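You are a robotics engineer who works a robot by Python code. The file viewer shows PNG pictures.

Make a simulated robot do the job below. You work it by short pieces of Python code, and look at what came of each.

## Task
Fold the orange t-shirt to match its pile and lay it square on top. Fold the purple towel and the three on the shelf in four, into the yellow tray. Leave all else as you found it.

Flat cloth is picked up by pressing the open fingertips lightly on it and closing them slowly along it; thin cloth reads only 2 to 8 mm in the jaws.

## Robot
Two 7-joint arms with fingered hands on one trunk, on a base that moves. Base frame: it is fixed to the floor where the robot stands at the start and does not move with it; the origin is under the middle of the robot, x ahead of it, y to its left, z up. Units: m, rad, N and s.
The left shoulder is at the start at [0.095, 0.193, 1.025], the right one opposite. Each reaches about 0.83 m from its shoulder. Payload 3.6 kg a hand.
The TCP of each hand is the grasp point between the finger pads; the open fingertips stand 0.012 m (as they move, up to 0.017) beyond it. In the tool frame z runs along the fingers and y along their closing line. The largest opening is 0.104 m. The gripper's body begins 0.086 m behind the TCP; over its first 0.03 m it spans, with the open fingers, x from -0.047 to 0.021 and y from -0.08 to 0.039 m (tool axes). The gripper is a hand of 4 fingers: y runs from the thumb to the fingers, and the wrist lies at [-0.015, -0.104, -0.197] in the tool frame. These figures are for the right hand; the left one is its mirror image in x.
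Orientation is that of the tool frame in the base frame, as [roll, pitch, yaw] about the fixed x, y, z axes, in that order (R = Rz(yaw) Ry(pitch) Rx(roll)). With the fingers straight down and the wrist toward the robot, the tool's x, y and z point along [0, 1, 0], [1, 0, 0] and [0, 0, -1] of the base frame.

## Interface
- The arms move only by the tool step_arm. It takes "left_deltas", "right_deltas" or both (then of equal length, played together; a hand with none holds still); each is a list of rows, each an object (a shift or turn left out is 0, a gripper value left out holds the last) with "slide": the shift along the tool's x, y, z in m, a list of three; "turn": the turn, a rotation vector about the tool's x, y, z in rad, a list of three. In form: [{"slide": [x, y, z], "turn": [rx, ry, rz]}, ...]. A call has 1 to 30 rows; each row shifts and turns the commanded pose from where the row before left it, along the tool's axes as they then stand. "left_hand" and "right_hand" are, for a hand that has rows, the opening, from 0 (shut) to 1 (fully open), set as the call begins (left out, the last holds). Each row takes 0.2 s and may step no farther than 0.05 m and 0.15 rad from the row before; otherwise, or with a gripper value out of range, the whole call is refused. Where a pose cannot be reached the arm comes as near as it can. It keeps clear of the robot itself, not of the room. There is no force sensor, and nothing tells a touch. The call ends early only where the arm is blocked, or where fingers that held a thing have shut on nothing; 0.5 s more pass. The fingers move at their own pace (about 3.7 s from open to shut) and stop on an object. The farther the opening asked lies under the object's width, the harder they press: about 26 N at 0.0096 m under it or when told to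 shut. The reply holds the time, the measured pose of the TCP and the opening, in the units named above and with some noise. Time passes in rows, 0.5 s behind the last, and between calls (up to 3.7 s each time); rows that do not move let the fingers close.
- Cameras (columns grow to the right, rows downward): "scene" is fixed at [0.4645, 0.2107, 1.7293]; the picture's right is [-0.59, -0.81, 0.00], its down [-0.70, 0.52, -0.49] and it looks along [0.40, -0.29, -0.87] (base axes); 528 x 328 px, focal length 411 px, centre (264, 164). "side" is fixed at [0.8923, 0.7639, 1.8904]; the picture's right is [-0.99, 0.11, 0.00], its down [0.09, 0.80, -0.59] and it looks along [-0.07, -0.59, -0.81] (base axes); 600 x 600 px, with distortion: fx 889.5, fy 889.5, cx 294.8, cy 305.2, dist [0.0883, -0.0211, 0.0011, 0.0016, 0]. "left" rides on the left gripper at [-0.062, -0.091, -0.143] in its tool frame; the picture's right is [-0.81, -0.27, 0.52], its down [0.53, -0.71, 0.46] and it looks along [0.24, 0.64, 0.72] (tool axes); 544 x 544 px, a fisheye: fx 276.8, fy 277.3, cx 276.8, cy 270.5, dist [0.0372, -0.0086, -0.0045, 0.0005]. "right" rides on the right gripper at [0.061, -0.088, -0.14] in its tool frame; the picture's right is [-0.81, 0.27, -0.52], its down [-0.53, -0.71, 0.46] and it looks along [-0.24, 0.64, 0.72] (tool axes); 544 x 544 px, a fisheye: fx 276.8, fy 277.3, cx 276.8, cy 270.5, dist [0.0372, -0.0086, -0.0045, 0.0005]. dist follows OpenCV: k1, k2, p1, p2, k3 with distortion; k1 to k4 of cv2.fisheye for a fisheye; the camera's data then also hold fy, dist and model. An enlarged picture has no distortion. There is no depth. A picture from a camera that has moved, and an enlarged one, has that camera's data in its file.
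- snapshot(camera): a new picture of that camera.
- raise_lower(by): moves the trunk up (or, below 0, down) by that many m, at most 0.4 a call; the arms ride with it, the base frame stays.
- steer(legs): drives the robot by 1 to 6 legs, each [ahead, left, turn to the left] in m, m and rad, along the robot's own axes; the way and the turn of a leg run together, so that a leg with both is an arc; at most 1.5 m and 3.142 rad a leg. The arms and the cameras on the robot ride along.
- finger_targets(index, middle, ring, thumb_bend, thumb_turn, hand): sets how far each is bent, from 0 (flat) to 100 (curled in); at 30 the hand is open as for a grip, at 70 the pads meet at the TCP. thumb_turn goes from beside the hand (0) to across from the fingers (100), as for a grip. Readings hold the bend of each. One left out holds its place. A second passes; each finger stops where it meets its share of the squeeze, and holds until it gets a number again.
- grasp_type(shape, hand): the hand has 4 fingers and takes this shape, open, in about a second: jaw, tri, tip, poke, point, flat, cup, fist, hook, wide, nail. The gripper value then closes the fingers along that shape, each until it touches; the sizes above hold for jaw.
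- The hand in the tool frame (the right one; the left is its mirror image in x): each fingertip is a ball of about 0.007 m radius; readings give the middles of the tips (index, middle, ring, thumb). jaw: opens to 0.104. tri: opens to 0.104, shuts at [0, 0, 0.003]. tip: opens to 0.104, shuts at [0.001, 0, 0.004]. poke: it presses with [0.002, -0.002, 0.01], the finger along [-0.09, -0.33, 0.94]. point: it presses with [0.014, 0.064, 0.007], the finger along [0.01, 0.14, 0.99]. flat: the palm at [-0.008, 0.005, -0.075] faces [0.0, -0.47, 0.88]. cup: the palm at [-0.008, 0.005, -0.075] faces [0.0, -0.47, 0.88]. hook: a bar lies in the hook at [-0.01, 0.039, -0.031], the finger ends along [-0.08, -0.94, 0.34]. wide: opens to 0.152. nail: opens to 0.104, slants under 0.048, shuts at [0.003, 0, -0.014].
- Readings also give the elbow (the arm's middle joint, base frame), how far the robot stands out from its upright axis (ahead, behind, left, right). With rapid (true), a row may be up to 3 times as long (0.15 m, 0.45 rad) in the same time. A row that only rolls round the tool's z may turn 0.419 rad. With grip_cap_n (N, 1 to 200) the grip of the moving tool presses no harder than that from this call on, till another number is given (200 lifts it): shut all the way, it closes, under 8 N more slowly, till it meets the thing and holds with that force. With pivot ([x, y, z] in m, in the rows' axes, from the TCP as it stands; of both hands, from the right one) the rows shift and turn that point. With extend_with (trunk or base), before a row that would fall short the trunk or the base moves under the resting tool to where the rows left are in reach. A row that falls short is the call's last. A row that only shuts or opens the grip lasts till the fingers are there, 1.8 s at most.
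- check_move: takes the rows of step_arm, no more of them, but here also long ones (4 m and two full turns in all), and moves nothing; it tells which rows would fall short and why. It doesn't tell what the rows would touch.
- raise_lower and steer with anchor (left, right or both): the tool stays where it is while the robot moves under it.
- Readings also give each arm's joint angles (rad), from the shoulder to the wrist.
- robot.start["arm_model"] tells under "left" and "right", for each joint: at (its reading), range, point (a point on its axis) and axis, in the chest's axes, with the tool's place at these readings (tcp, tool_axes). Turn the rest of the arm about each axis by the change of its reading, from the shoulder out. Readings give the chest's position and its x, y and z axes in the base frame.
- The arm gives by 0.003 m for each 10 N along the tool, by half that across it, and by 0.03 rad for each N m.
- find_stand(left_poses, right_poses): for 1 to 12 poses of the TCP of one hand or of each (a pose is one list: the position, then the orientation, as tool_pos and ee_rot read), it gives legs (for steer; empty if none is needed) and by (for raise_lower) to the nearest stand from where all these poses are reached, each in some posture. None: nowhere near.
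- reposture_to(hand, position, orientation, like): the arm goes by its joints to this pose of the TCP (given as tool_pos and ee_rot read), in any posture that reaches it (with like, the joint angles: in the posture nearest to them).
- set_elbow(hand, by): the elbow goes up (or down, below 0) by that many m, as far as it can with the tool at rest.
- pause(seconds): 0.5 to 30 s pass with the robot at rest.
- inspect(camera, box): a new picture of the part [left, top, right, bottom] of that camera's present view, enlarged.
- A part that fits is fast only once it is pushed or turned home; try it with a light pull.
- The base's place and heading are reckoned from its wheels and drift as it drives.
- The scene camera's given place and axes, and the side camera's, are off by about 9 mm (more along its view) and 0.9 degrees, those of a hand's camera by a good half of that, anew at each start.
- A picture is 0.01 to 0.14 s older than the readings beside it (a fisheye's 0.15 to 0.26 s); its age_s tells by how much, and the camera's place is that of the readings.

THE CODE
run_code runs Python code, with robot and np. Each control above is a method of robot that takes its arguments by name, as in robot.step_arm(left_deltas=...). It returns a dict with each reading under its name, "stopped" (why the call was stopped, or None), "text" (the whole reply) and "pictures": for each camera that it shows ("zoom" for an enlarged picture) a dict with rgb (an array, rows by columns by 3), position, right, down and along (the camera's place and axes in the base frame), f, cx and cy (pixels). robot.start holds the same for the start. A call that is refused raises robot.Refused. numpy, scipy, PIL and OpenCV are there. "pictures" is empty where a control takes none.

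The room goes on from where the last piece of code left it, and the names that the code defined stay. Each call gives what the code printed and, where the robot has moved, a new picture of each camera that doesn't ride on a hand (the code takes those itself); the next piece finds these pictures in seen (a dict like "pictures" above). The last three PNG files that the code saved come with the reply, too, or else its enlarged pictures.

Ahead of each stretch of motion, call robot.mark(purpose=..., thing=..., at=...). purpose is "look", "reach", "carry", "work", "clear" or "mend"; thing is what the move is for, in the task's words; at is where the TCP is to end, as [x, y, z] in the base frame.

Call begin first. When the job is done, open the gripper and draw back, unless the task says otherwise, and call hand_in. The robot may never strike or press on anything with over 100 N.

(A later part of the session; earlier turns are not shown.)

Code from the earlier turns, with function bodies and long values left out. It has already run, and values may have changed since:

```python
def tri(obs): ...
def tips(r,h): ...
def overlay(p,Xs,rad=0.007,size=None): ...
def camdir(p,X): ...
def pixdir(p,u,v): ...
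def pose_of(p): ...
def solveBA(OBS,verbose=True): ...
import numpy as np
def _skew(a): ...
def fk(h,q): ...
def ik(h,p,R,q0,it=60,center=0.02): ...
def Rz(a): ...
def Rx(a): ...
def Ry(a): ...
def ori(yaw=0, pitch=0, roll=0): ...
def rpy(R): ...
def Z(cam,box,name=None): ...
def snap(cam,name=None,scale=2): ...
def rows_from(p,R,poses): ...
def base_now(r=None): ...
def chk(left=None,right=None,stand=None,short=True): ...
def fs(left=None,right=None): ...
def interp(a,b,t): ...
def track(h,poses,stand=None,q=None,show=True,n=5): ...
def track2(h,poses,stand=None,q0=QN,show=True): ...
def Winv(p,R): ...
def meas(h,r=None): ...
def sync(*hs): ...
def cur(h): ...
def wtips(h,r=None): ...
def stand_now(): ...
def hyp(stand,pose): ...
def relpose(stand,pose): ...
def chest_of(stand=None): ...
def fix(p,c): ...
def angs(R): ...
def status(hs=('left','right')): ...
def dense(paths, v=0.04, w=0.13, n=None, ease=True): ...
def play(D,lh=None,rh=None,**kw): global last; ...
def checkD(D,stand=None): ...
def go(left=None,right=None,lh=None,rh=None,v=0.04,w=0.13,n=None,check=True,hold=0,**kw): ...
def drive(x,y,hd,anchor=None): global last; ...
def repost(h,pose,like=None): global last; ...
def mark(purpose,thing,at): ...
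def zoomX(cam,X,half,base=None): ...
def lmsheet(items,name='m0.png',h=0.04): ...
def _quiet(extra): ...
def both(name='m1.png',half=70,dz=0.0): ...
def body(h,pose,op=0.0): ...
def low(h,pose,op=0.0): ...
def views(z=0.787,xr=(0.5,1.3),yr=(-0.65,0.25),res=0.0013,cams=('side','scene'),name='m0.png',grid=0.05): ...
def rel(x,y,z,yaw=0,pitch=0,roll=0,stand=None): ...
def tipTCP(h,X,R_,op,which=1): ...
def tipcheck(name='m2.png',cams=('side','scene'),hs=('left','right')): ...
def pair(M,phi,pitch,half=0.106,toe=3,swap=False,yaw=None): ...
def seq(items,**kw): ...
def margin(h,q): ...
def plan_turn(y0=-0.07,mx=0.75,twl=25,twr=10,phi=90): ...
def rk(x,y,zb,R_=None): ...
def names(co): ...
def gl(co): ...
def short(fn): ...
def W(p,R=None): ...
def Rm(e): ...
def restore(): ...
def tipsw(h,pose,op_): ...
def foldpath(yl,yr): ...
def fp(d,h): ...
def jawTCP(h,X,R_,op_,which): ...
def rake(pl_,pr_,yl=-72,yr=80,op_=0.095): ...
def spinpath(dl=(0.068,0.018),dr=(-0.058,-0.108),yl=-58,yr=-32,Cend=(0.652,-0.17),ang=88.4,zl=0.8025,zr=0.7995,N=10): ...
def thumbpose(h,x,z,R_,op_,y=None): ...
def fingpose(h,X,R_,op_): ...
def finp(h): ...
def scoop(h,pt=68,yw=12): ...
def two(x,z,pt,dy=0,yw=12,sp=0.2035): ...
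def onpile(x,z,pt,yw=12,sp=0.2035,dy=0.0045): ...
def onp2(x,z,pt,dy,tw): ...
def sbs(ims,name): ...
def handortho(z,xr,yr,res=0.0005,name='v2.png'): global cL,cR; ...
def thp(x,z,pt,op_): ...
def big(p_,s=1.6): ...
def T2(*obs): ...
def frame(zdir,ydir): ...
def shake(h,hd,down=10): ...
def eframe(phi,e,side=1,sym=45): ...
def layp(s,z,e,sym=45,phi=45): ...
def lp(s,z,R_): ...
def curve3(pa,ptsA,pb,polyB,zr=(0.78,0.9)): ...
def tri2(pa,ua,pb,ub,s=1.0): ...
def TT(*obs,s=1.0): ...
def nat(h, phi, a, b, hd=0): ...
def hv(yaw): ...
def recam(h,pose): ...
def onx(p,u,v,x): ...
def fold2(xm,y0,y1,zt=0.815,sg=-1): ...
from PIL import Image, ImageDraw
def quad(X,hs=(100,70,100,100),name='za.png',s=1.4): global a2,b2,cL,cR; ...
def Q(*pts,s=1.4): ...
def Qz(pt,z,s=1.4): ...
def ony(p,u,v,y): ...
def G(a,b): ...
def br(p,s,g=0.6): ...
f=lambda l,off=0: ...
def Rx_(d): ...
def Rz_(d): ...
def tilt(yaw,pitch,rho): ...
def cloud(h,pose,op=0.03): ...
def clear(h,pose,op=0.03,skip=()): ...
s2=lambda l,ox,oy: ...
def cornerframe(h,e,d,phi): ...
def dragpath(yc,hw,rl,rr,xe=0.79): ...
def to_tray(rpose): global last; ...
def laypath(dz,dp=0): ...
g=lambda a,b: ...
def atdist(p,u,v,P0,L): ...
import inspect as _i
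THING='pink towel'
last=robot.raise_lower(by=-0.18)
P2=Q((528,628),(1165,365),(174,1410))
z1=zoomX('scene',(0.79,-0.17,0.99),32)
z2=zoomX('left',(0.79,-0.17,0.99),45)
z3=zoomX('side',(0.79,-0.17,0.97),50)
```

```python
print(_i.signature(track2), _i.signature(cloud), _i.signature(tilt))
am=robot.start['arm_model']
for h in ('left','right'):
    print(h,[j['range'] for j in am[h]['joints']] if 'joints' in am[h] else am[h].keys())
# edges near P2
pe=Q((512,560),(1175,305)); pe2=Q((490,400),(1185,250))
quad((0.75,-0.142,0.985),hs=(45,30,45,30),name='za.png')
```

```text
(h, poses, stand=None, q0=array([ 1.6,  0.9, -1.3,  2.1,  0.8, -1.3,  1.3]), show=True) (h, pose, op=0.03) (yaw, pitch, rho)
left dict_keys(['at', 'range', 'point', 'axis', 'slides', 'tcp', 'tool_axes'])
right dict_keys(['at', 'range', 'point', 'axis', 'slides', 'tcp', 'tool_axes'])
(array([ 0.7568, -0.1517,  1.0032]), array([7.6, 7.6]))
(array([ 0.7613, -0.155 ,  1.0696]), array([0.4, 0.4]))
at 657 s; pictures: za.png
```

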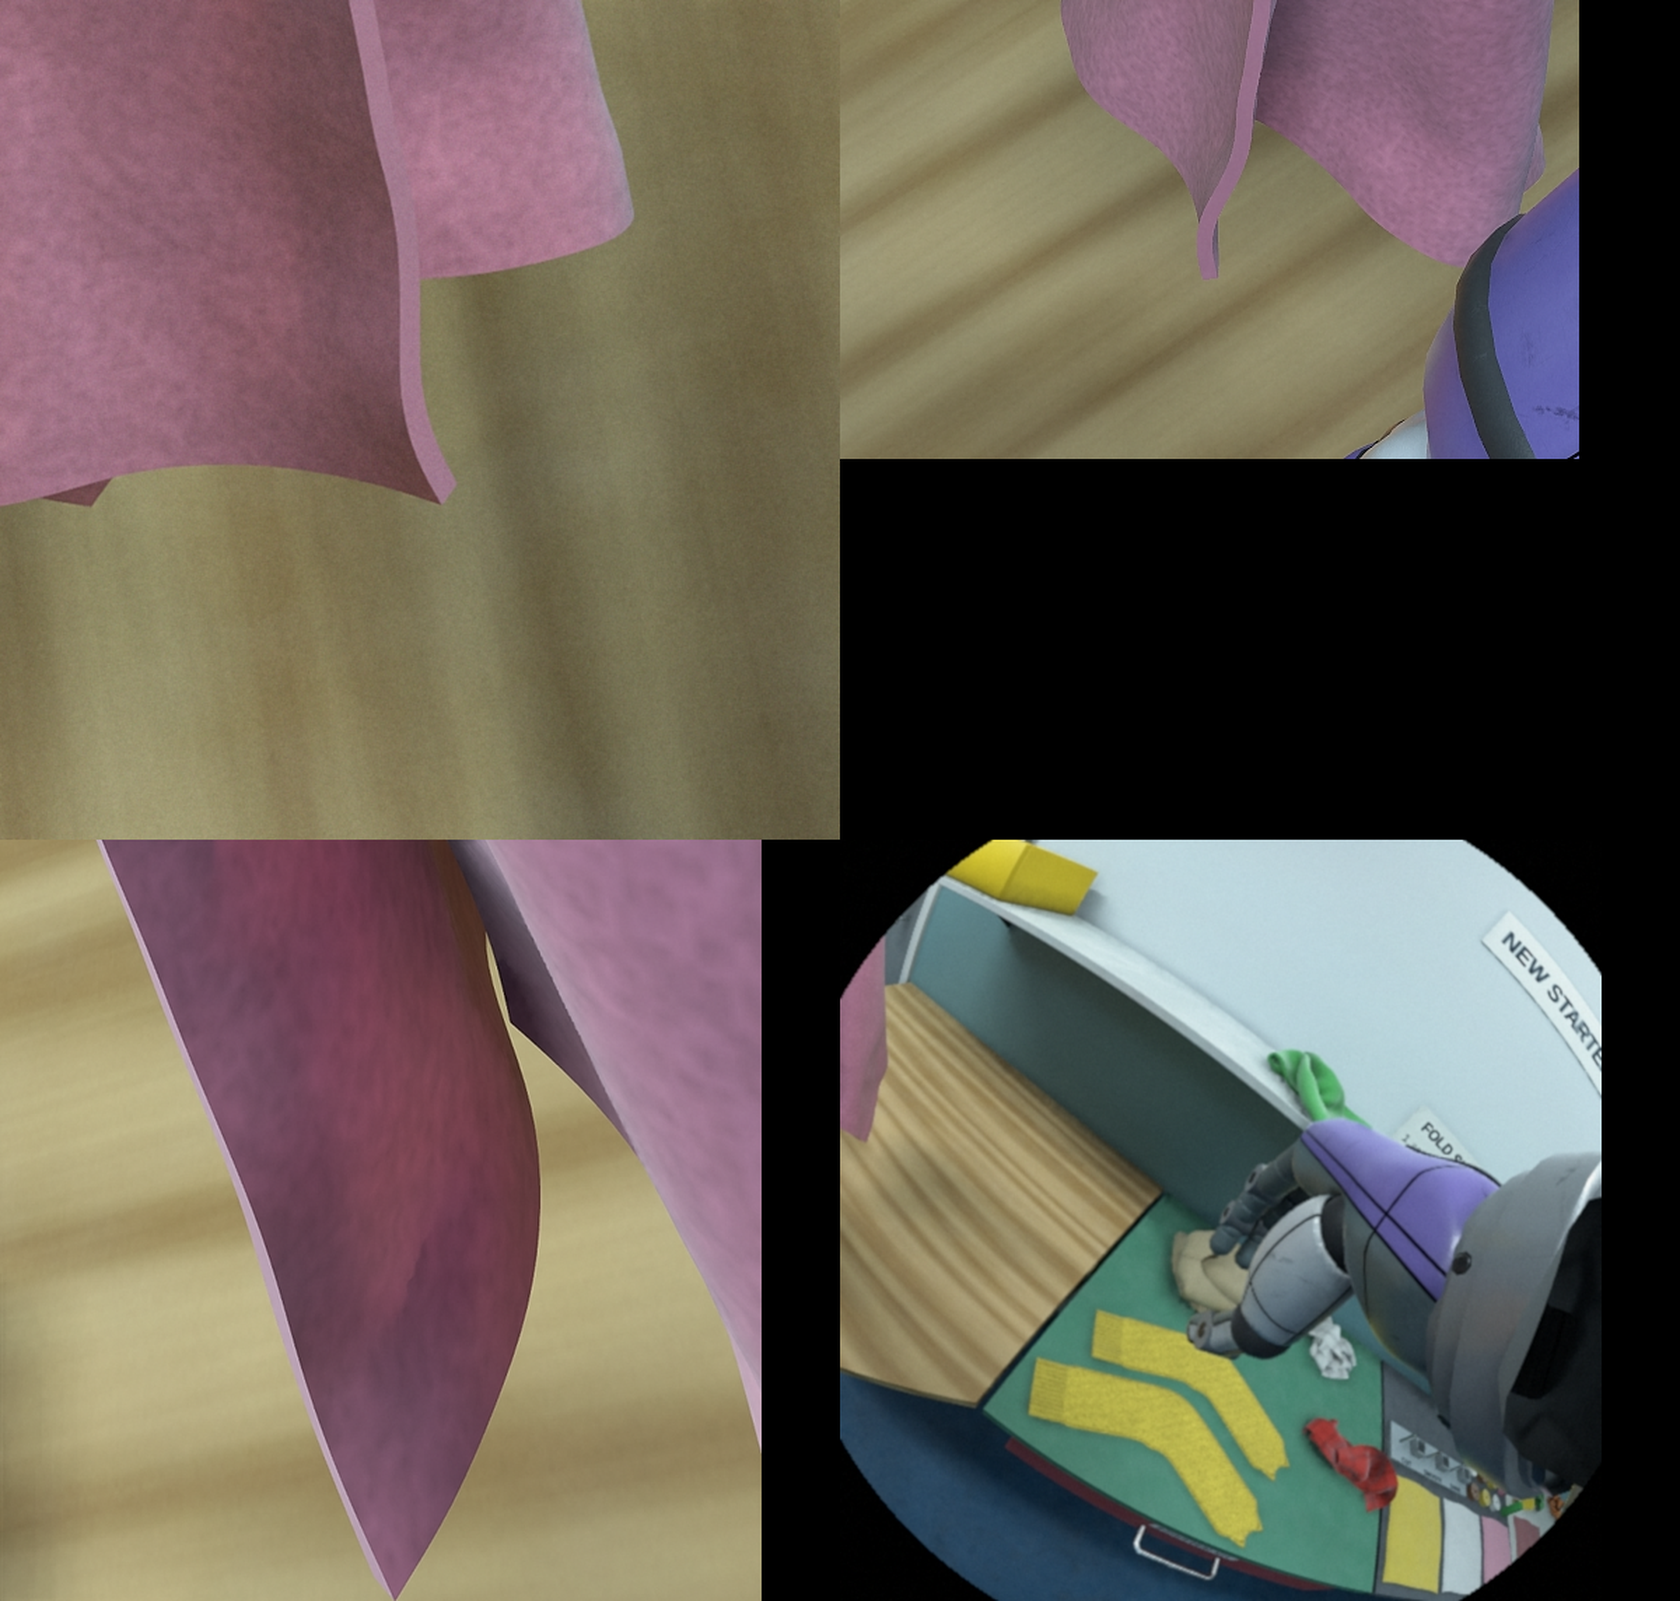

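```python
print(np.round(am['left']['range'],2).tolist()); print(np.round(am['right']['range'],2).tolist())
pl0,Rl0=cur('left')
e0=np.array([0.156,-0.166,0.973]); d0=np.array([0.69,-0.69,-0.22])
qL=np.array(last['left_joint_angles'] if 'left_joint_angles' in last else [1.74,0.44,-0.5,2.39,0.23,-1.91,0.7]) if False else np.array([1.74,0.44,-0.5,2.39,0.23,-1.91,0.7])
r=track2('left',[(np.array([0.84,-0.12,1.205]),ori(45,48,0))],None,qL)
print(r)
print(list(last.keys()))
```

```text
[[-1.15, 2.97], [-0.4, 2.57], [-2.57, 2.57], [0.03, 2.51], [-2.86, 2.86], [-2.01, 2.01], [-3.0, 3.0]]
[[-1.15, 2.97], [-0.4, 2.57], [-2.57, 2.57], [0.03, 2.51], [-2.86, 2.86], [-2.01, 2.01], [-3.0, 3.0]]
left [ 0.84 -0.12  1.2 ] err 0.000 [ 1.61 -0.12 -0.34  1.88 -0.99 -1.75  0.31] elbow [ 0.61 -0.18  0.99] wrist [ 0.68 -0.26  1.26]
[(array([ 1.60924273, -0.11966099, -0.3409329 ,  1.88283481, -0.99202251, -1.752413  ,  0.30657988]), np.float64(0.0001515587572601767), array([[ 0.32553172, -0.19661252,  1.11892986],
       [ 0.32557824, -0.12861254,  1.11892448],
       [ 0.40664179, -0.13984024,  1.07335466],
       [ 0.60804247, -0.17576433,  0.99165718],
       [ 0.64882466, -0.20771504,  1.07327517],
       [ 0.67635393, -0.26243418,  1.25925797],
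       [ 0.71513314, -0.22368271,  1.25450434]]))]
['stopped', 'text', 'time_s', 'left_tool_pos', 'left_ee_rot', 'left_opening', 'left_shape', 'left_bend', 'left_fingertips', 'left_joint angles', 'left_elbow', 'right_tool_pos', 'right_ee_rot', 'right_opening', 'right_shape', 'right_bend', 'right_fingertips', 'right_joint angles', 'right_elbow', 'trunk travel left (down, up)', 'robot x, y, heading', 'stands out', 'chest position', 'chest axes', 'pictures']
at 657 s; pictures: none, as the robot has not moved
```

```python
RNG=np.array(am['left']['range'])
def margin(q): return float(np.min(np.minimum(q-RNG[:,0],RNG[:,1]-q)))
def joints(h): return np.array(last[h+'_joint angles'])
qL=joints('left'); qR=joints('right')
res=[]
for psi in (30,45,60,75):
  for X in ((0.84,-0.12),(0.88,-0.12),(0.88,-0.2),(0.84,-0.05)):
    pl=np.array([X[0],X[1],1.205]); Rz=Rz_(psi)
    rl=track2('left',[(pl,ori(psi,48,0))],None,qL,show=False)[-1]
    c=pl+Rz@(P2-pl0)
    for phi in (0,20):
        R_,b_,_c=cornerframe('right',Rz@e0,Rz@d0,phi)
        p=c+0.02*b_
        best=None
        for q0 in (qR,np.array([1.2,0.3,-0.3,1.5,0,0,0.]),np.array([1.0,0.1,0.5,1.5,-1,1,0.])):
            rr=track2('right',[(p,R_)],None,q0,show=False)[-1]
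            if best is None or (rr[1]+0.01*max(0,0.2-margin(rr[0])))<(best[1]+0.01*max(0,0.2-margin(best[0]))): best=rr
        print(psi,X,phi,'L err %.3f m %.2f'%(rl[1],margin(rl[0])),'elb',np.round(rl[2][3],2),'| R err %.3f m %.2f'%(best[1],margin(best[0])),np.round(best[0],2),'elb',np.round(best[2][3],2))
```

```text
Traceback (most recent call last):
  File "code261", line 9, in <module>
    rl=track2('left',[(pl,ori(psi,48,0))],None,qL,show=False)[-1]
                          ~~~^^^^^^^^^^
TypeError: 'numpy.ndarray' object is not callable
at 657 s; pictures: none, as the robot has not moved
```

```python
import dis
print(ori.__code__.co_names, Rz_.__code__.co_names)
dis.dis(ori)
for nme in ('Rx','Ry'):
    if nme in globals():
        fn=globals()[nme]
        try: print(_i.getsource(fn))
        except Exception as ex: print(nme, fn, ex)
```

```text
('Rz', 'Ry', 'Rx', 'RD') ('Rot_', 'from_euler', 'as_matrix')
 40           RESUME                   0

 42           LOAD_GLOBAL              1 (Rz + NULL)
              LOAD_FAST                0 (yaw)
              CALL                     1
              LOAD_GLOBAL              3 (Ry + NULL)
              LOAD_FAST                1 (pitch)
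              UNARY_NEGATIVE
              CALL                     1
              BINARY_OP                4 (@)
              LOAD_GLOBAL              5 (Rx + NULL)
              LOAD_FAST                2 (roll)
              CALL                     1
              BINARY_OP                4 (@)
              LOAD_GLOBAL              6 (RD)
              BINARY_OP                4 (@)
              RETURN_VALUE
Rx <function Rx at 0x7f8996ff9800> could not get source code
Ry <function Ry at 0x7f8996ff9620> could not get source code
at 657 s; pictures: none, as the robot has not moved
```

```python
def Rz(a):
    a=np.radians(a); return np.array([[np.cos(a),-np.sin(a),0],[np.sin(a),np.cos(a),0],[0,0,1.]])
print(np.round(Rx(30),3), np.round(Rz_(30)-Rz(30),6).max())
print(np.round(ori(0.2,48.2,-0.3)-cur('left')[1],3), np.round(ori(9.7,15.1,0.3)-cur('right')[1],3))
for psi in (30,45,60,75):
  for X_ in ((0.84,-0.12),(0.88,-0.12),(0.88,-0.2),(0.84,-0.05)):
    pl=np.array([X_[0],X_[1],1.205]); Mz=Rz_(psi)
    rl_=track2('left',[(pl,ori(psi,48,0))],None,qL,show=False)[-1]
    c_=pl+Mz@(P2-pl0)
    for phi in (0,20):
        R_,b_,_c=cornerframe('right',Mz@e0,Mz@d0,phi)
        p_=c_+0.02*b_
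        best=None
        for q0 in (qR,np.array([1.2,0.3,-0.3,1.5,0,0,0.]),np.array([1.0,0.1,0.5,1.5,-1,1,0.])):
            rr_=track2('right',[(p_,R_)],None,q0,show=False)[-1]
            if best is None or (rr_[1]+0.01*max(0,0.2-margin(rr_[0])))<(best[1]+0.01*max(0,0.2-margin(best[0]))): best=rr_
        print(psi,X_,phi,'L err %.3f m %.2f'%(rl_[1],margin(rl_[0])),'elb',np.round(rl_[2][3],2),'| R err %.3f m %.2f'%(best[1],margin(best[0])),np.round(best[0],2),'elb',np.round(best[2][3],2))
```

```text
[[ 1.     0.     0.   ]
 [ 0.     0.866 -0.5  ]
 [ 0.     0.5    0.866]] 0.0
[[-0.     0.    -0.   ]
 [ 0.    -0.     0.001]
 [ 0.001 -0.    -0.   ]] [[-0. -0. -0.]
 [-0.  0.  0.]
 [ 0. -0. -0.]]
30 (0.84, -0.12) 0 L err 0.000 m 0.12 elb [ 0.61 -0.07  1.01] | R err 0.209 m 0.03 [ 1.42 -0.37 -1.28  1.21  2.39  1.98 -0.25] elb [ 0.55 -0.37  0.94]
30 (0.84, -0.12) 20 L err 0.000 m 0.12 elb [ 0.61 -0.07  1.01] | R err 0.197 m 0.03 [ 1.36 -0.37 -1.36  1.15  2.09  1.98 -0.14] elb [ 0.53 -0.37  0.93]
30 (0.88, -0.12) 0 L err 0.000 m 0.21 elb [ 0.62 -0.06  1.03] | R err 0.204 m 0.03 [ 1.58 -0.37 -1.34  1.09 -0.51 -1.98  2.97] elb [ 0.57 -0.37  0.98]
30 (0.88, -0.12) 20 L err 0.000 m 0.21 elb [ 0.62 -0.06  1.03] | R err 0.214 m 0.03 [ 1.59 -0.37 -1.53  1.13 -0.69 -1.98  2.97] elb [ 0.57 -0.37  0.98]
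30 (0.88, -0.2) 0 L err 0.000 m 0.16 elb [ 0.63 -0.12  1.03] | R err 0.126 m 0.03 [ 1.48 -0.37 -1.18  1.1   2.4   1.98 -0.25] elb [ 0.56 -0.38  0.96]
30 (0.88, -0.2) 20 L err 0.000 m 0.16 elb [ 0.63 -0.12  1.03] | R err 0.118 m 0.03 [ 1.46 -0.37 -1.27  1.    2.17  1.98 -0.09] elb [ 0.55 -0.37  0.95]
30 (0.84, -0.05) 0 L err 0.000 m 0.16 elb [0.59 0.02 1.03] | R err 0.278 m 0.03 [ 1.54 -0.37 -1.4   1.22 -0.53 -1.98  2.97] elb [ 0.56 -0.37  0.97]
30 (0.84, -0.05) 20 L err 0.000 m 0.16 elb [0.59 0.02 1.03] | R err 0.272 m 0.03 [ 1.4  -0.37 -1.46  1.16 -0.96 -1.98  2.97] elb [ 0.54 -0.37  0.94]
45 (0.84, -0.12) 0 L err 0.000 m 0.25 elb [ 0.61 -0.18  0.99] | R err 0.123 m 0.03 [ 1.48 -0.37 -1.36  1.27  2.51  1.98 -0.25] elb [ 0.55 -0.37  0.96]
45 (0.84, -0.12) 20 L err 0.000 m 0.25 elb [ 0.61 -0.18  0.99] | R err 0.113 m 0.03 [ 1.38 -0.37 -1.4   1.21  2.17  1.98 -0.14] elb [ 0.54 -0.37  0.93]
45 (0.88, -0.12) 0 L err 0.000 m 0.25 elb [ 0.62 -0.15  1.01] | R err 0.117 m 0.03 [ 1.68 -0.37 -1.44  1.18  2.83  1.98 -0.15] elb [ 0.58 -0.37  1.  ]
45 (0.88, -0.12) 20 L err 0.000 m 0.25 elb [ 0.62 -0.15  1.01] | R err 0.126 m 0.03 [ 1.42 -0.37 -1.36  1.17 -0.93 -1.88  2.97] elb [ 0.54 -0.37  0.94]
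45 (0.88, -0.2) 0 L err 0.000 m 0.21 elb [ 0.62 -0.2   1.03] | R err 0.039 m 0.03 [ 1.49 -0.37 -1.24  1.18  2.46  1.98 -0.29] elb [ 0.56 -0.37  0.96]
45 (0.88, -0.2) 20 L err 0.000 m 0.21 elb [ 0.62 -0.2   1.03] | R err 0.033 m 0.03 [ 1.47 -0.37 -1.38  1.04  2.29  1.98 -0.01] elb [ 0.55 -0.37  0.95]
45 (0.84, -0.05) 0 L err 0.000 m 0.27 elb [ 0.61 -0.12  0.99] | R err 0.193 m 0.03 [ 1.6  -0.37 -1.47  1.29 -0.41 -1.98  2.97] elb [ 0.57 -0.37  0.98]
45 (0.84, -0.05) 20 L err 0.000 m 0.27 elb [ 0.61 -0.12  0.99] | R err 0.262 m 0.03 [ 1.43 -0.37 -1.41  1.03 -1.07 -1.88  2.83] elb [ 0.55 -0.37  0.95]
60 (0.84, -0.12) 0 L err 0.000 m 0.20 elb [ 0.61 -0.2   1.01] | R err 0.036 m 0.03 [ 1.57 -0.37 -1.45  1.33 -0.47 -1.98  2.91] elb [ 0.57 -0.37  0.97]
60 (0.84, -0.12) 20 L err 0.000 m 0.20 elb [ 0.61 -0.2   1.01] | R err 0.042 m 0.03 [ 1.3  -0.37 -1.36  1.28 -1.04 -1.78  2.97] elb [ 0.52 -0.37  0.92]
60 (0.88, -0.12) 0 L err 0.000 m 0.23 elb [ 0.62 -0.19  1.03] | R err 0.034 m 0.03 [ 1.67 -0.37 -1.47  1.22 -0.33 -1.91  2.97] elb [ 0.58 -0.37  1.  ]
60 (0.88, -0.12) 20 L err 0.000 m 0.23 elb [ 0.62 -0.19  1.03] | R err 0.054 m 0.03 [ 1.32 -0.37 -1.27  1.21 -1.03 -1.67  2.97] elb [ 0.53 -0.37  0.92]
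60 (0.88, -0.2) 0 L err 0.000 m 0.12 elb [ 0.62 -0.23  1.06] | R err 0.000 m 0.03 [ 1.17 -0.37 -0.98  1.45  2.1   1.66 -0.62] elb [ 0.5  -0.38  0.9 ]
60 (0.88, -0.2) 20 L err 0.000 m 0.12 elb [ 0.62 -0.23  1.06] | R err 0.000 m 0.05 [ 1.07 -0.35 -0.99  1.33 -1.37 -1.46  2.91] elb [ 0.48 -0.38  0.88]
60 (0.84, -0.05) 0 L err 0.000 m 0.31 elb [ 0.61 -0.16  1.  ] | R err 0.111 m 0.03 [ 1.65 -0.37 -1.52  1.34 -0.33 -1.93  2.97] elb [ 0.58 -0.37  0.99]
60 (0.84, -0.05) 20 L err 0.000 m 0.31 elb [ 0.61 -0.16  1.  ] | R err 0.125 m 0.03 [ 1.47 -0.37 -1.54  1.29 -0.77 -1.87  2.97] elb [ 0.55 -0.37  0.95]
75 (0.84, -0.12) 0 L err 0.000 m 0.13 elb [ 0.62 -0.22  1.04] | R err 0.000 m 0.03 [ 1.11 -0.37 -1.09  1.56 -0.95 -1.55  2.46] elb [ 0.49 -0.38  0.89]
75 (0.84, -0.12) 20 L err 0.000 m 0.13 elb [ 0.62 -0.22  1.04] | R err 0.000 m 0.05 [ 0.98 -0.36 -1.07  1.44 -1.33 -1.29  2.87] elb [ 0.46 -0.38  0.87]
75 (0.88, -0.12) 0 L err 0.000 m 0.13 elb [ 0.62 -0.21  1.07] | R err 0.000 m 0.03 [ 1.2  -0.37 -1.04  1.44  2.26  1.48 -0.63] elb [ 0.51 -0.38  0.9 ]
75 (0.88, -0.12) 20 L err 0.000 m 0.13 elb [ 0.62 -0.21  1.07] | R err 0.000 m 0.03 [ 1.07 -0.37 -1.02  1.31  1.85  1.24 -0.21] elb [ 0.48 -0.38  0.88]
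75 (0.88, -0.2) 0 L err 0.002 m 0.03 elb [ 0.61 -0.25  1.11] | R err 0.000 m 0.14 [ 0.99 -0.26 -0.85  1.75 -0.94 -1.35  2.27] elb [ 0.47 -0.41  0.86]
75 (0.88, -0.2) 20 L err 0.002 m 0.03 elb [ 0.61 -0.25  1.11] | R err 0.000 m 0.20 [ 0.93 -0.2  -0.9   1.63 -1.26 -1.12  2.77] elb [ 0.45 -0.43  0.85]
75 (0.84, -0.05) 0 L err 0.000 m 0.23 elb [ 0.62 -0.18  1.02] | R err 0.031 m 0.03 [ 1.68 -0.37 -1.55  1.35 -0.27 -1.8   2.97] elb [ 0.58 -0.37  1.  ]
75 (0.84, -0.05) 20 L err 0.000 m 0.23 elb [ 0.62 -0.18  1.02] | R err 0.043 m 0.03 [ 1.27 -0.37 -1.34  1.3  -1.01 -1.51  2.97] elb [ 0.51 -0.37  0.91]
at 657 s; pictures: none, as the robot has not moved
```

```python
A3=lambda *a: np.array(a,float)
Lp=[(A3(0.775,-0.32,1.19),ori(-55,42,0)),(A3(0.77,-0.385,1.14),ori(-88,36,0)),(A3(0.77,-0.325,1.055),ori(-90,33,0)),(A3(0.77,-0.245,0.98),ori(-90,30,0)),(A3(0.77,-0.175,0.935),ori(-90,28,0))]
Rp=[(A3(0.70,-0.70,1.14),ori(9,13,0)),(A3(0.72,-0.675,1.10),ori(7,10,0)),(A3(0.745,-0.63,1.05),ori(5,6,0)),(A3(0.77,-0.575,0.99),ori(2,2,0)),(A3(0.79,-0.52,0.94),ori(0,-2,0))]
print(chk(Lp,Rp))
track2('left',Lp,None,qL); track2('right',Rp,None,qR)
for p_ in Lp: print(clear('left',p_,0.0))
# later stages
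yc=-0.32
L2=[(A3(0.92,yc+0.105,1.06),ori(-90,25,0)),(A3(0.80,yc+0.105,0.95),ori(-90,25,0)),(A3(0.67,yc+0.105,0.885),ori(-90,25,0)),(A3(0.77,yc+0.105,0.885),ori(-90,15,0)),(A3(0.86,yc+0.105,0.81),ori(-90,0,0))]
R2=[(A3(0.92,yc-0.11,1.06),ori(0,5,10)),(A3(0.80,yc-0.11,0.95),ori(0,15,10)),(A3(0.67,yc-0.11,0.885),ori(0,15,10)),(A3(0.77,yc-0.11,0.885),ori(0,-5,10)),(A3(0.86,yc-0.11,0.81),ori(0,-28,10))]
a_=track2('left',L2,None,qL); a_=track2('right',R2,None,qR)
```

```text
every row is in reach
left [ 0.78 -0.32  1.19] err 0.000 [ 1.76  0.59 -0.54  2.01  1.26 -1.09  0.23] elbow [0.59 0.03 1.05] wrist [ 0.67 -0.14  1.27]
left [ 0.77 -0.38  1.14] err 0.000 [ 1.8   0.35 -0.63  1.54  1.81 -1.23 -0.5 ] elbow [ 0.62 -0.04  1.05] wrist [ 0.78 -0.18  1.24]
left [ 0.77 -0.32  1.06] err 0.000 [ 1.61  0.48 -0.59  1.59  1.87 -1.3  -0.69] elbow [0.58 0.   1.  ] wrist [ 0.78 -0.13  1.16]
left [ 0.77 -0.24  0.98] err 0.000 [ 1.44  0.63 -0.53  1.57  1.93 -1.38 -0.91] elbow [0.54 0.04 0.97] wrist [ 0.78 -0.06  1.1 ]
left [ 0.77 -0.18  0.94] err 0.000 [ 1.35  0.73 -0.48  1.48  1.98 -1.48 -1.1 ] elbow [0.52 0.07 0.97] wrist [0.78 0.01 1.06]
right [ 0.7  -0.7   1.14] err 0.000 [ 1.27  1.72 -0.15  2.    1.71 -1.19  0.28] elbow [ 0.32 -0.82  1.17] wrist [ 0.56 -0.74  1.31]
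right [ 0.72 -0.68  1.1 ] err 0.000 [ 0.85  1.77  0.12  2.06  1.62 -1.09  0.43] elbow [ 0.33 -0.82  1.19] wrist [ 0.59 -0.71  1.28]
right [ 0.74 -0.63  1.05] err 0.000 [ 0.39  1.94  0.35  2.1   1.52 -0.91  0.7 ] elbow [ 0.37 -0.8   1.24] wrist [ 0.62 -0.66  1.24]
right [ 0.77 -0.57  0.99] err 0.000 [-0.03  2.12  0.58  2.1   1.33 -0.85  1.05] elbow [ 0.44 -0.77  1.25] wrist [ 0.66 -0.59  1.18]
right [ 0.79 -0.52  0.94] err 0.000 [-0.33  2.29  0.77  2.02  1.24 -0.89  1.27] elbow [ 0.51 -0.73  1.24] wrist [ 0.69 -0.54  1.14]
{}
{}
{}
{}
{}
left [ 0.92 -0.22  1.06] err 0.022 [ 2.22  0.16 -0.28  0.06  1.36 -1.76 -1.5 ] elbow [ 0.63 -0.09  1.18] wrist [ 0.92 -0.04  1.19]
left [ 0.8  -0.22  0.95] err 0.116 [ 2.01  0.17 -0.03  0.06  1.13 -1.86 -1.66] elbow [ 0.63 -0.08  1.11] wrist [ 0.92 -0.03  1.07]
left [ 0.67 -0.22  0.88] err 0.246 [ 1.79  0.21  0.    0.06  1.13 -1.96 -1.83] elbow [ 0.62 -0.06  1.05] wrist [ 0.89 -0.01  0.95]
left [ 0.77 -0.22  0.88] err 0.227 [ 1.93  0.13 -0.11  0.06  1.04 -1.8  -1.71] elbow [ 0.64 -0.09  1.09] wrist [ 0.91 -0.05  1.02]
left [ 0.86 -0.22  0.81] err 0.129 [ 1.89  0.04 -0.24  0.06  0.9  -1.52 -1.68] elbow [ 0.64 -0.12  1.08] wrist [ 0.91 -0.11  1.  ]
right [ 0.92 -0.43  1.06] err 0.000 [-0.66  2.54  1.4   1.43  1.39 -1.05  0.98] elbow [ 0.58 -0.67  1.21] wrist [ 0.8  -0.48  1.24]
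right [ 0.8  -0.43  0.95] err 0.000 [-0.56  2.31  0.99  2.19  0.68 -0.97  1.8 ] elbow [ 0.54 -0.73  1.21] wrist [ 0.65 -0.48  1.11]
right [ 0.67 -0.43  0.88] err 0.047 [-0.7   2.3   0.86  2.48  0.35 -1.19  2.08] elbow [ 0.55 -0.73  1.17] wrist [ 0.56 -0.47  1.04]
right [ 0.77 -0.43  0.88] err 0.015 [-0.56  2.41  0.89  2.06  1.09 -0.83  1.61] elbow [ 0.55 -0.71  1.21] wrist [ 0.68 -0.48  1.09]
right [ 0.86 -0.43  0.81] err 0.044 [-1.12  2.54  1.45  1.33  1.51 -1.1   0.84] elbow [ 0.6  -0.67  1.09] wrist [ 0.83 -0.5   1.03]
at 657 s; pictures: scene, side
```

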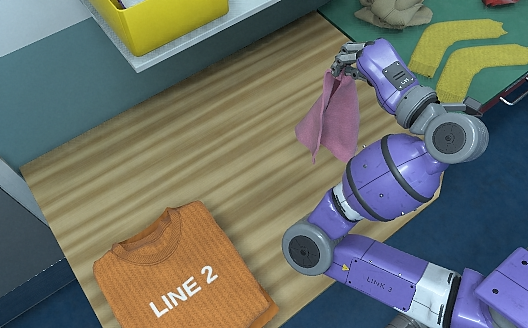

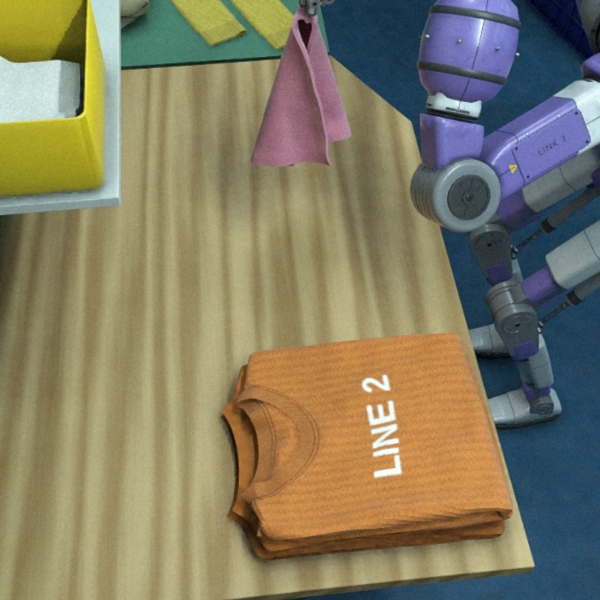

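```python
mark('work',THING,[0.77,-0.175,0.935])
ok=go(left=Lp,right=Rp,rh=0.385,v=0.028)
status()
```

```text
t 662.6 stopped None stand [ 0.247 -0.324  0.057] trunk [-0.352, 0.184]
  left [ 0.7687 -0.1748  0.9331] [-89.9  28.2  -0.3] err [-1.3  0.2 -1.9] open 0.0 bend [67.0, 71.0, 72.0, 70.0, 100.0] tipz [0.9236 0.9255 0.9258 0.9184] q [ 1.27  0.57 -0.23  1.48  1.8  -1.65 -1.04] elb [0.52 0.04 0.94]
  right [ 0.79   -0.5197  0.9389] [ 0.2 -1.9 -0.3] err [ 0.   0.3 -1.1] open 0.04 bend [54.0, 55.0, 55.0, 55.0, 100.0] tipz [0.9267 0.928  0.9314 0.929 ] q [-0.26  2.36  0.65  2.02  1.26 -0.8   1.31] elb [ 0.51 -0.72  1.26]
at 663 s; pictures: scene, side
```

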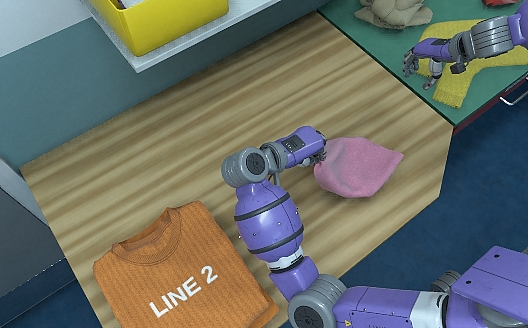

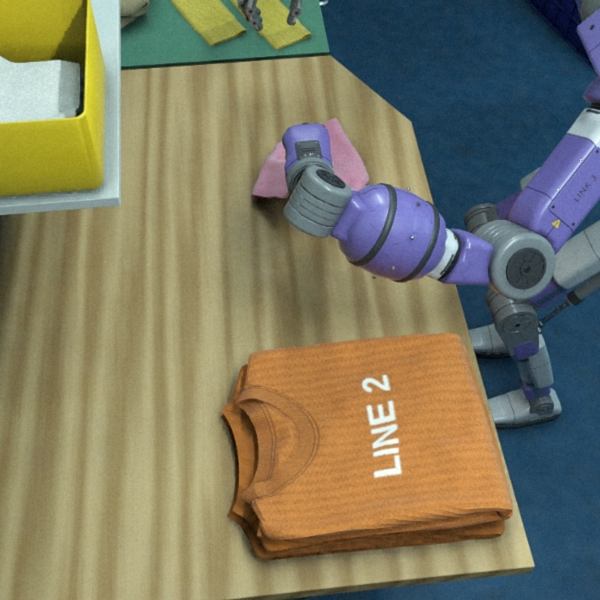

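```python
quad((0.78,-0.32,0.82),hs=(90,70,150,130),name='za.png')
```

```text
at 663 s; pictures: za.png
```

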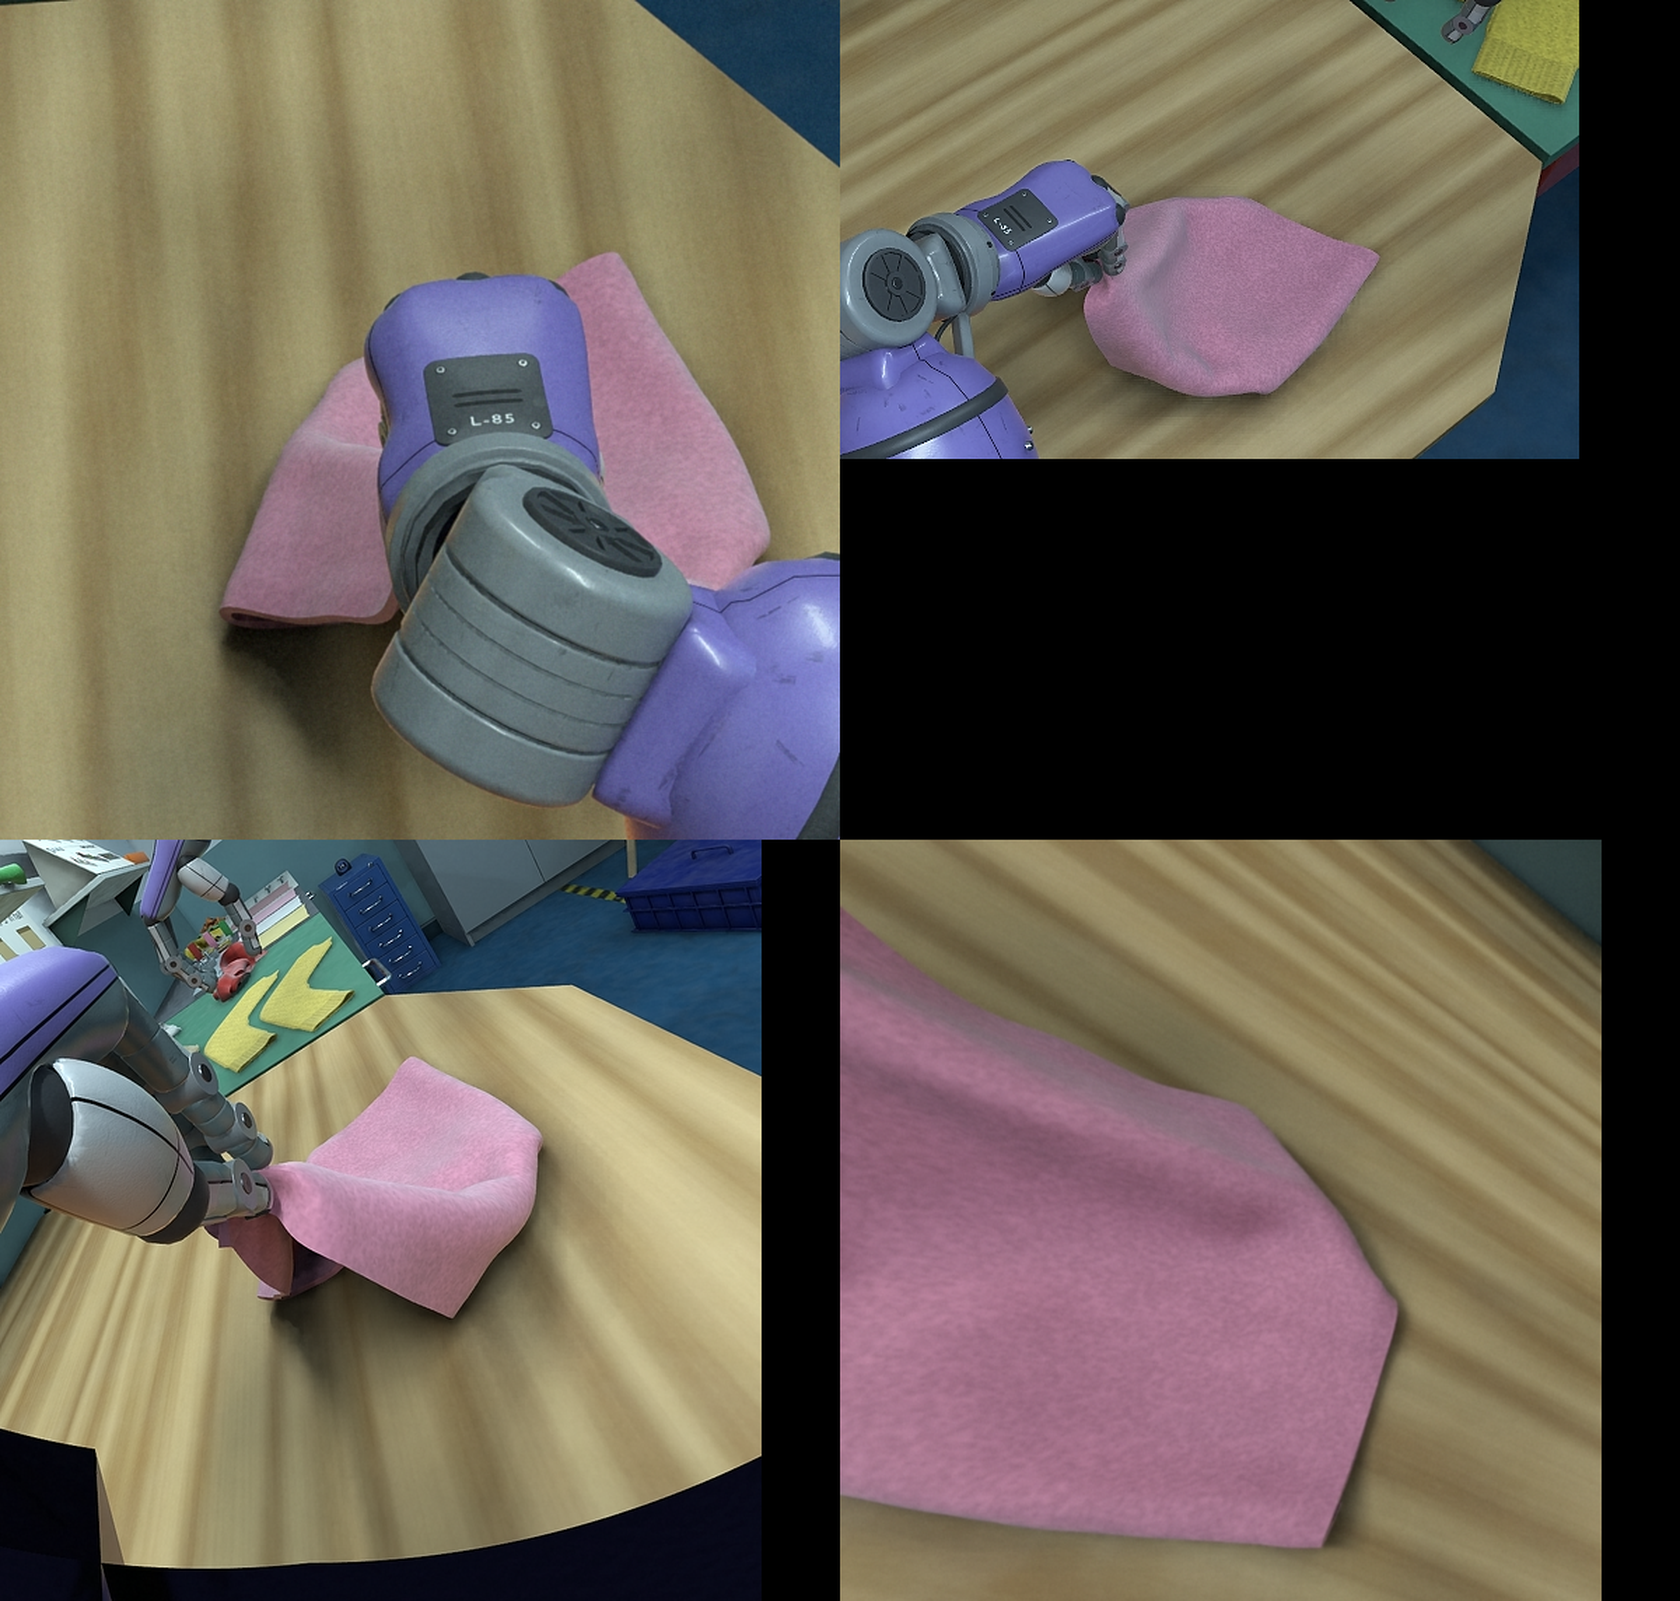

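```python
print('P3?'); print(Qz((1380,258),0.786),Qz((412,1057),0.786),Qz((1322,1547),0.786),Qz((610,253),0.786))
print('fold pt',Qz((1397,1305),0.786),'near wing',Qz((452,1317),0.786),'under',Qz((262,1298),0.786),Qz((290,1295),0.786),Qz((222,610),0.80))
z1=zoomX('left',(0.83,-0.22,0.80),60); z2=zoomX('right',(0.74,-0.44,0.79),70); z3=zoomX('side',(0.83,-0.27,0.80),40)
sbs([Image.fromarray(z['rgb']) for z in (z1,z2,z3)],'zb.png')
l=snap('left'); r=snap('right'); sbs([Image.fromarray(l['rgb']).resize((900,900)),Image.fromarray(r['rgb']).resize((900,900))],'zc.png')
```

```text
P3?
[ 0.6927 -0.4333  0.786 ] [ 0.6943 -0.4397  0.786 ] [ 0.6906 -0.4279  0.786 ] [ 0.6939 -0.4371  0.786 ]
fold pt [ 0.8038 -0.3803  0.786 ] near wing [ 0.7488 -0.198   0.786 ] under [ 0.8634 -0.2654  0.786 ] [ 0.8413 -0.2568  0.786 ] [ 0.8576 -0.2528  0.8   ]
at 663 s; pictures: zb.png, zc.png
```

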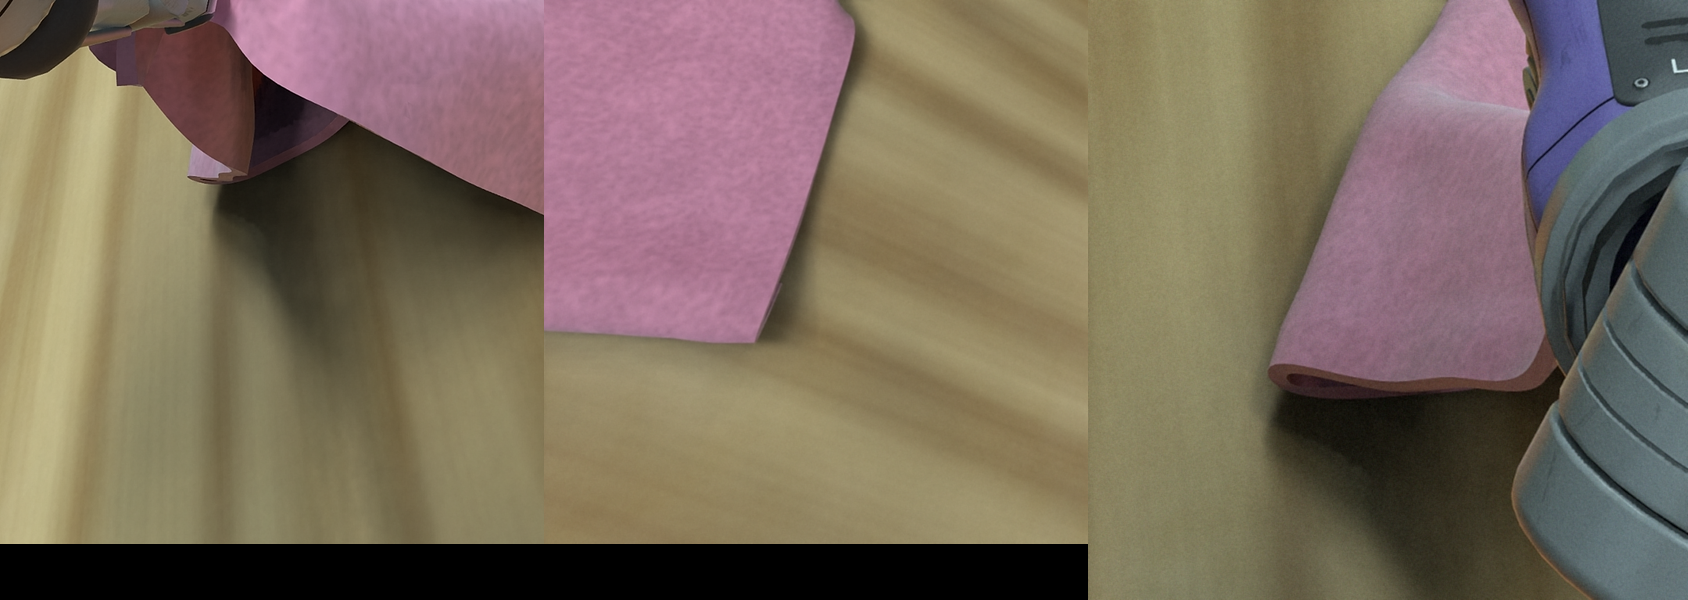

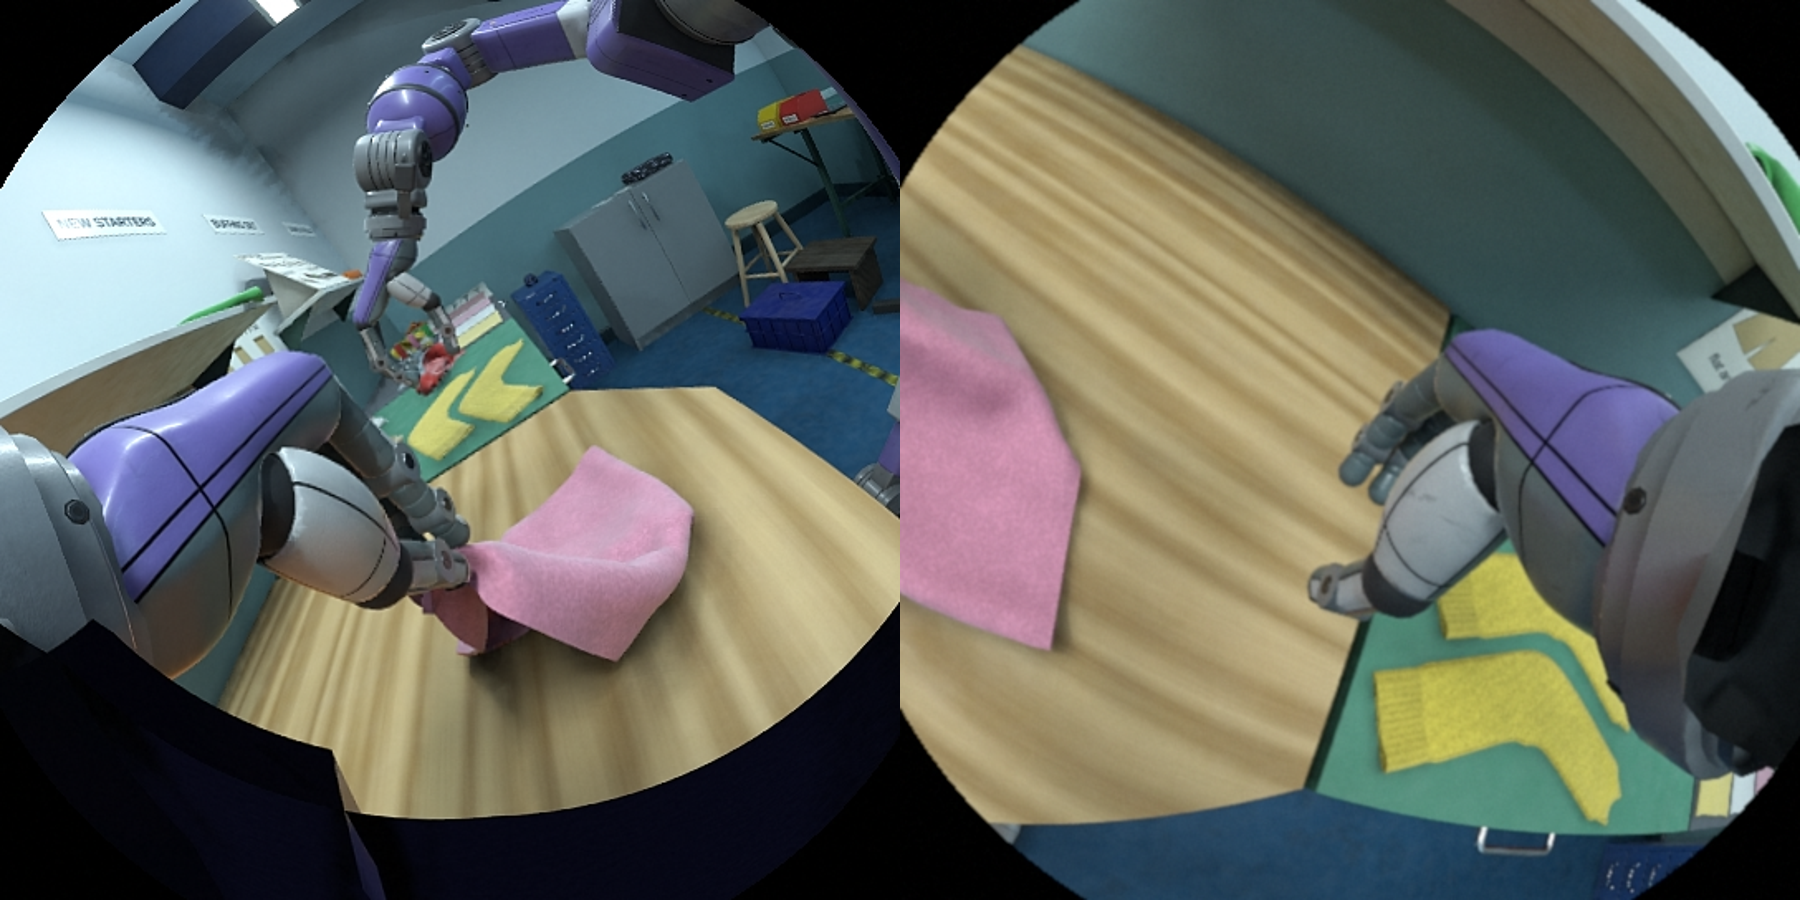

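```python
qL=joints('left'); qR=joints('right')
print(last['chest position'],last['chest axes'])
sh=A3(0.076,0,-0.19)
for X_ in ((0.74,-0.20),(0.68,-0.20),(0.68,-0.12)):
  for pit in (-5,-20):
    print(X_,pit)
    P_=[(A3(0.769,-0.175,1.113)+sh,ori(-90,28,0))]+[(A3(X_[0],X_[1],1.165)+sh,ori(y_,p2_,0)) for y_,p2_ in ((-100,10),(-120,pit),(-140,pit),(-160,pit),(-180,pit),(-200,pit),(-215,pit),(-230,pit))]
    r_=track2('left',P_,None,qL,show=False)
    for (q_,e_,pts_),y_ in list(zip(r_,(-90,-100,-120,-140,-160,-180,-200,-215,-230)))[3:]: print('   ',y_,'err %.3f'%e_,np.round(q_,2),np.round(pts_[3]-sh,2))
```

```text
[0.3064, -0.3243, 1.1298] [[0.8525, -0.0006, -0.5227], [0.0007, 1.0, 0.0001], [0.5227, -0.0004, 0.8525]]
(0.74, -0.2) -5
    -140 err 0.000 [ 2.09  0.34 -1.22  0.85  1.88 -1.98 -1.78] [ 0.55 -0.05  1.31]
    -160 err 0.000 [ 2.28  0.24 -1.74  0.71  2.2  -1.98 -2.24] [ 0.56 -0.08  1.35]
    -180 err 0.000 [ 2.41  0.11 -2.19  0.66  2.45 -1.98 -2.68] [ 0.55 -0.12  1.38]
    -200 err 0.003 [ 2.45  0.09 -2.22  0.75  2.33 -1.98 -2.97] [ 0.55 -0.12  1.39]
    -215 err 0.031 [ 2.42  0.22 -1.95  1.04  2.04 -1.98 -2.97] [ 0.55 -0.09  1.39]
    -230 err 0.070 [ 2.39  0.3  -1.83  1.3   1.87 -1.98 -2.97] [ 0.55 -0.06  1.38]
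(0.74, -0.2) -20
    -140 err 0.000 [ 2.11  0.42 -1.27  1.17  1.75 -1.87 -1.63] [ 0.55 -0.03  1.31]
    -160 err 0.000 [ 2.14  0.4  -1.33  1.15  1.77 -1.93 -1.96] [ 0.55 -0.03  1.32]
    -180 err 0.000 [ 2.17  0.39 -1.39  1.16  1.76 -1.98 -2.3 ] [ 0.55 -0.04  1.33]
    -200 err 0.000 [ 2.23  0.39 -1.49  1.2   1.76 -1.98 -2.64] [ 0.55 -0.04  1.34]
    -215 err 0.000 [ 2.25  0.4  -1.54  1.24  1.73 -1.98 -2.88] [ 0.55 -0.03  1.35]
    -230 err 0.038 [ 2.24  0.45 -1.51  1.42  1.67 -1.98 -2.97] [ 0.54 -0.02  1.34]
(0.68, -0.2) -5
    -140 err 0.000 [ 2.01  0.54 -1.17  1.31  1.97 -1.9  -1.52] [0.53 0.01 1.29]
    -160 err 0.000 [ 2.13  0.47 -1.38  1.23  2.05 -1.98 -1.88] [ 0.54 -0.01  1.32]
    -180 err 0.000 [ 2.3   0.41 -1.68  1.2   2.15 -1.98 -2.26] [ 0.54 -0.03  1.36]
    -200 err 0.000 [ 2.4   0.35 -1.86  1.23  2.16 -1.98 -2.61] [ 0.54 -0.05  1.39]
    -215 err 0.000 [ 2.45  0.32 -1.91  1.29  2.09 -1.98 -2.84] [ 0.54 -0.06  1.4 ]
    -230 err 0.015 [ 2.45  0.35 -1.88  1.43  1.98 -1.98 -2.97] [ 0.54 -0.05  1.4 ]
(0.68, -0.2) -20
    -140 err 0.000 [ 2.09  0.57 -1.28  1.53  1.84 -1.81 -1.42] [0.53 0.02 1.31]
    -160 err 0.000 [ 2.13  0.55 -1.34  1.51  1.86 -1.87 -1.75] [0.53 0.01 1.32]
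    -180 err 0.000 [ 2.16  0.53 -1.39  1.52  1.86 -1.93 -2.07] [0.53 0.01 1.33]
    -200 err 0.000 [ 2.19  0.53 -1.43  1.55  1.83 -1.97 -2.4 ] [0.53 0.   1.33]
    -215 err 0.000 [ 2.23  0.53 -1.48  1.58  1.8  -1.98 -2.66] [0.53 0.   1.34]
    -230 err 0.000 [ 2.26  0.54 -1.52  1.61  1.76 -1.98 -2.91] [0.53 0.01 1.35]
(0.68, -0.12) -5
    -140 err 0.000 [ 2.02  0.69 -1.18  1.3   1.98 -1.97 -1.67] [0.51 0.05 1.29]
    -160 err 0.000 [ 2.22  0.64 -1.55  1.25  2.11 -1.98 -2.06] [0.52 0.04 1.34]
    -180 err 0.000 [ 2.38  0.57 -1.82  1.25  2.16 -1.98 -2.42] [0.52 0.02 1.37]
    -200 err 0.000 [ 2.46  0.52 -1.95  1.31  2.11 -1.98 -2.75] [0.52 0.   1.39]
    -215 err 0.000 [ 2.49  0.51 -1.98  1.38  2.03 -1.98 -2.96] [0.52 0.   1.4 ]
    -230 err 0.043 [ 2.46  0.56 -1.88  1.61  1.89 -1.98 -2.97] [0.51 0.01 1.39]
(0.68, -0.12) -20
    -140 err 0.000 [ 2.08  0.75 -1.26  1.55  1.84 -1.86 -1.57] [0.5  0.06 1.31]
    -160 err 0.000 [ 2.12  0.73 -1.32  1.55  1.85 -1.92 -1.9 ] [0.5  0.06 1.32]
    -180 err 0.000 [ 2.16  0.72 -1.38  1.56  1.84 -1.97 -2.22] [0.5  0.06 1.32]
    -200 err 0.000 [ 2.23  0.73 -1.49  1.6   1.82 -1.98 -2.56] [0.5  0.06 1.34]
    -215 err 0.000 [ 2.27  0.73 -1.54  1.63  1.78 -1.98 -2.82] [0.5  0.06 1.35]
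    -230 err 0.025 [ 2.27  0.75 -1.54  1.73  1.73 -1.98 -2.97] [0.5  0.06 1.35]
at 663 s; pictures: none, as the robot has not moved
```

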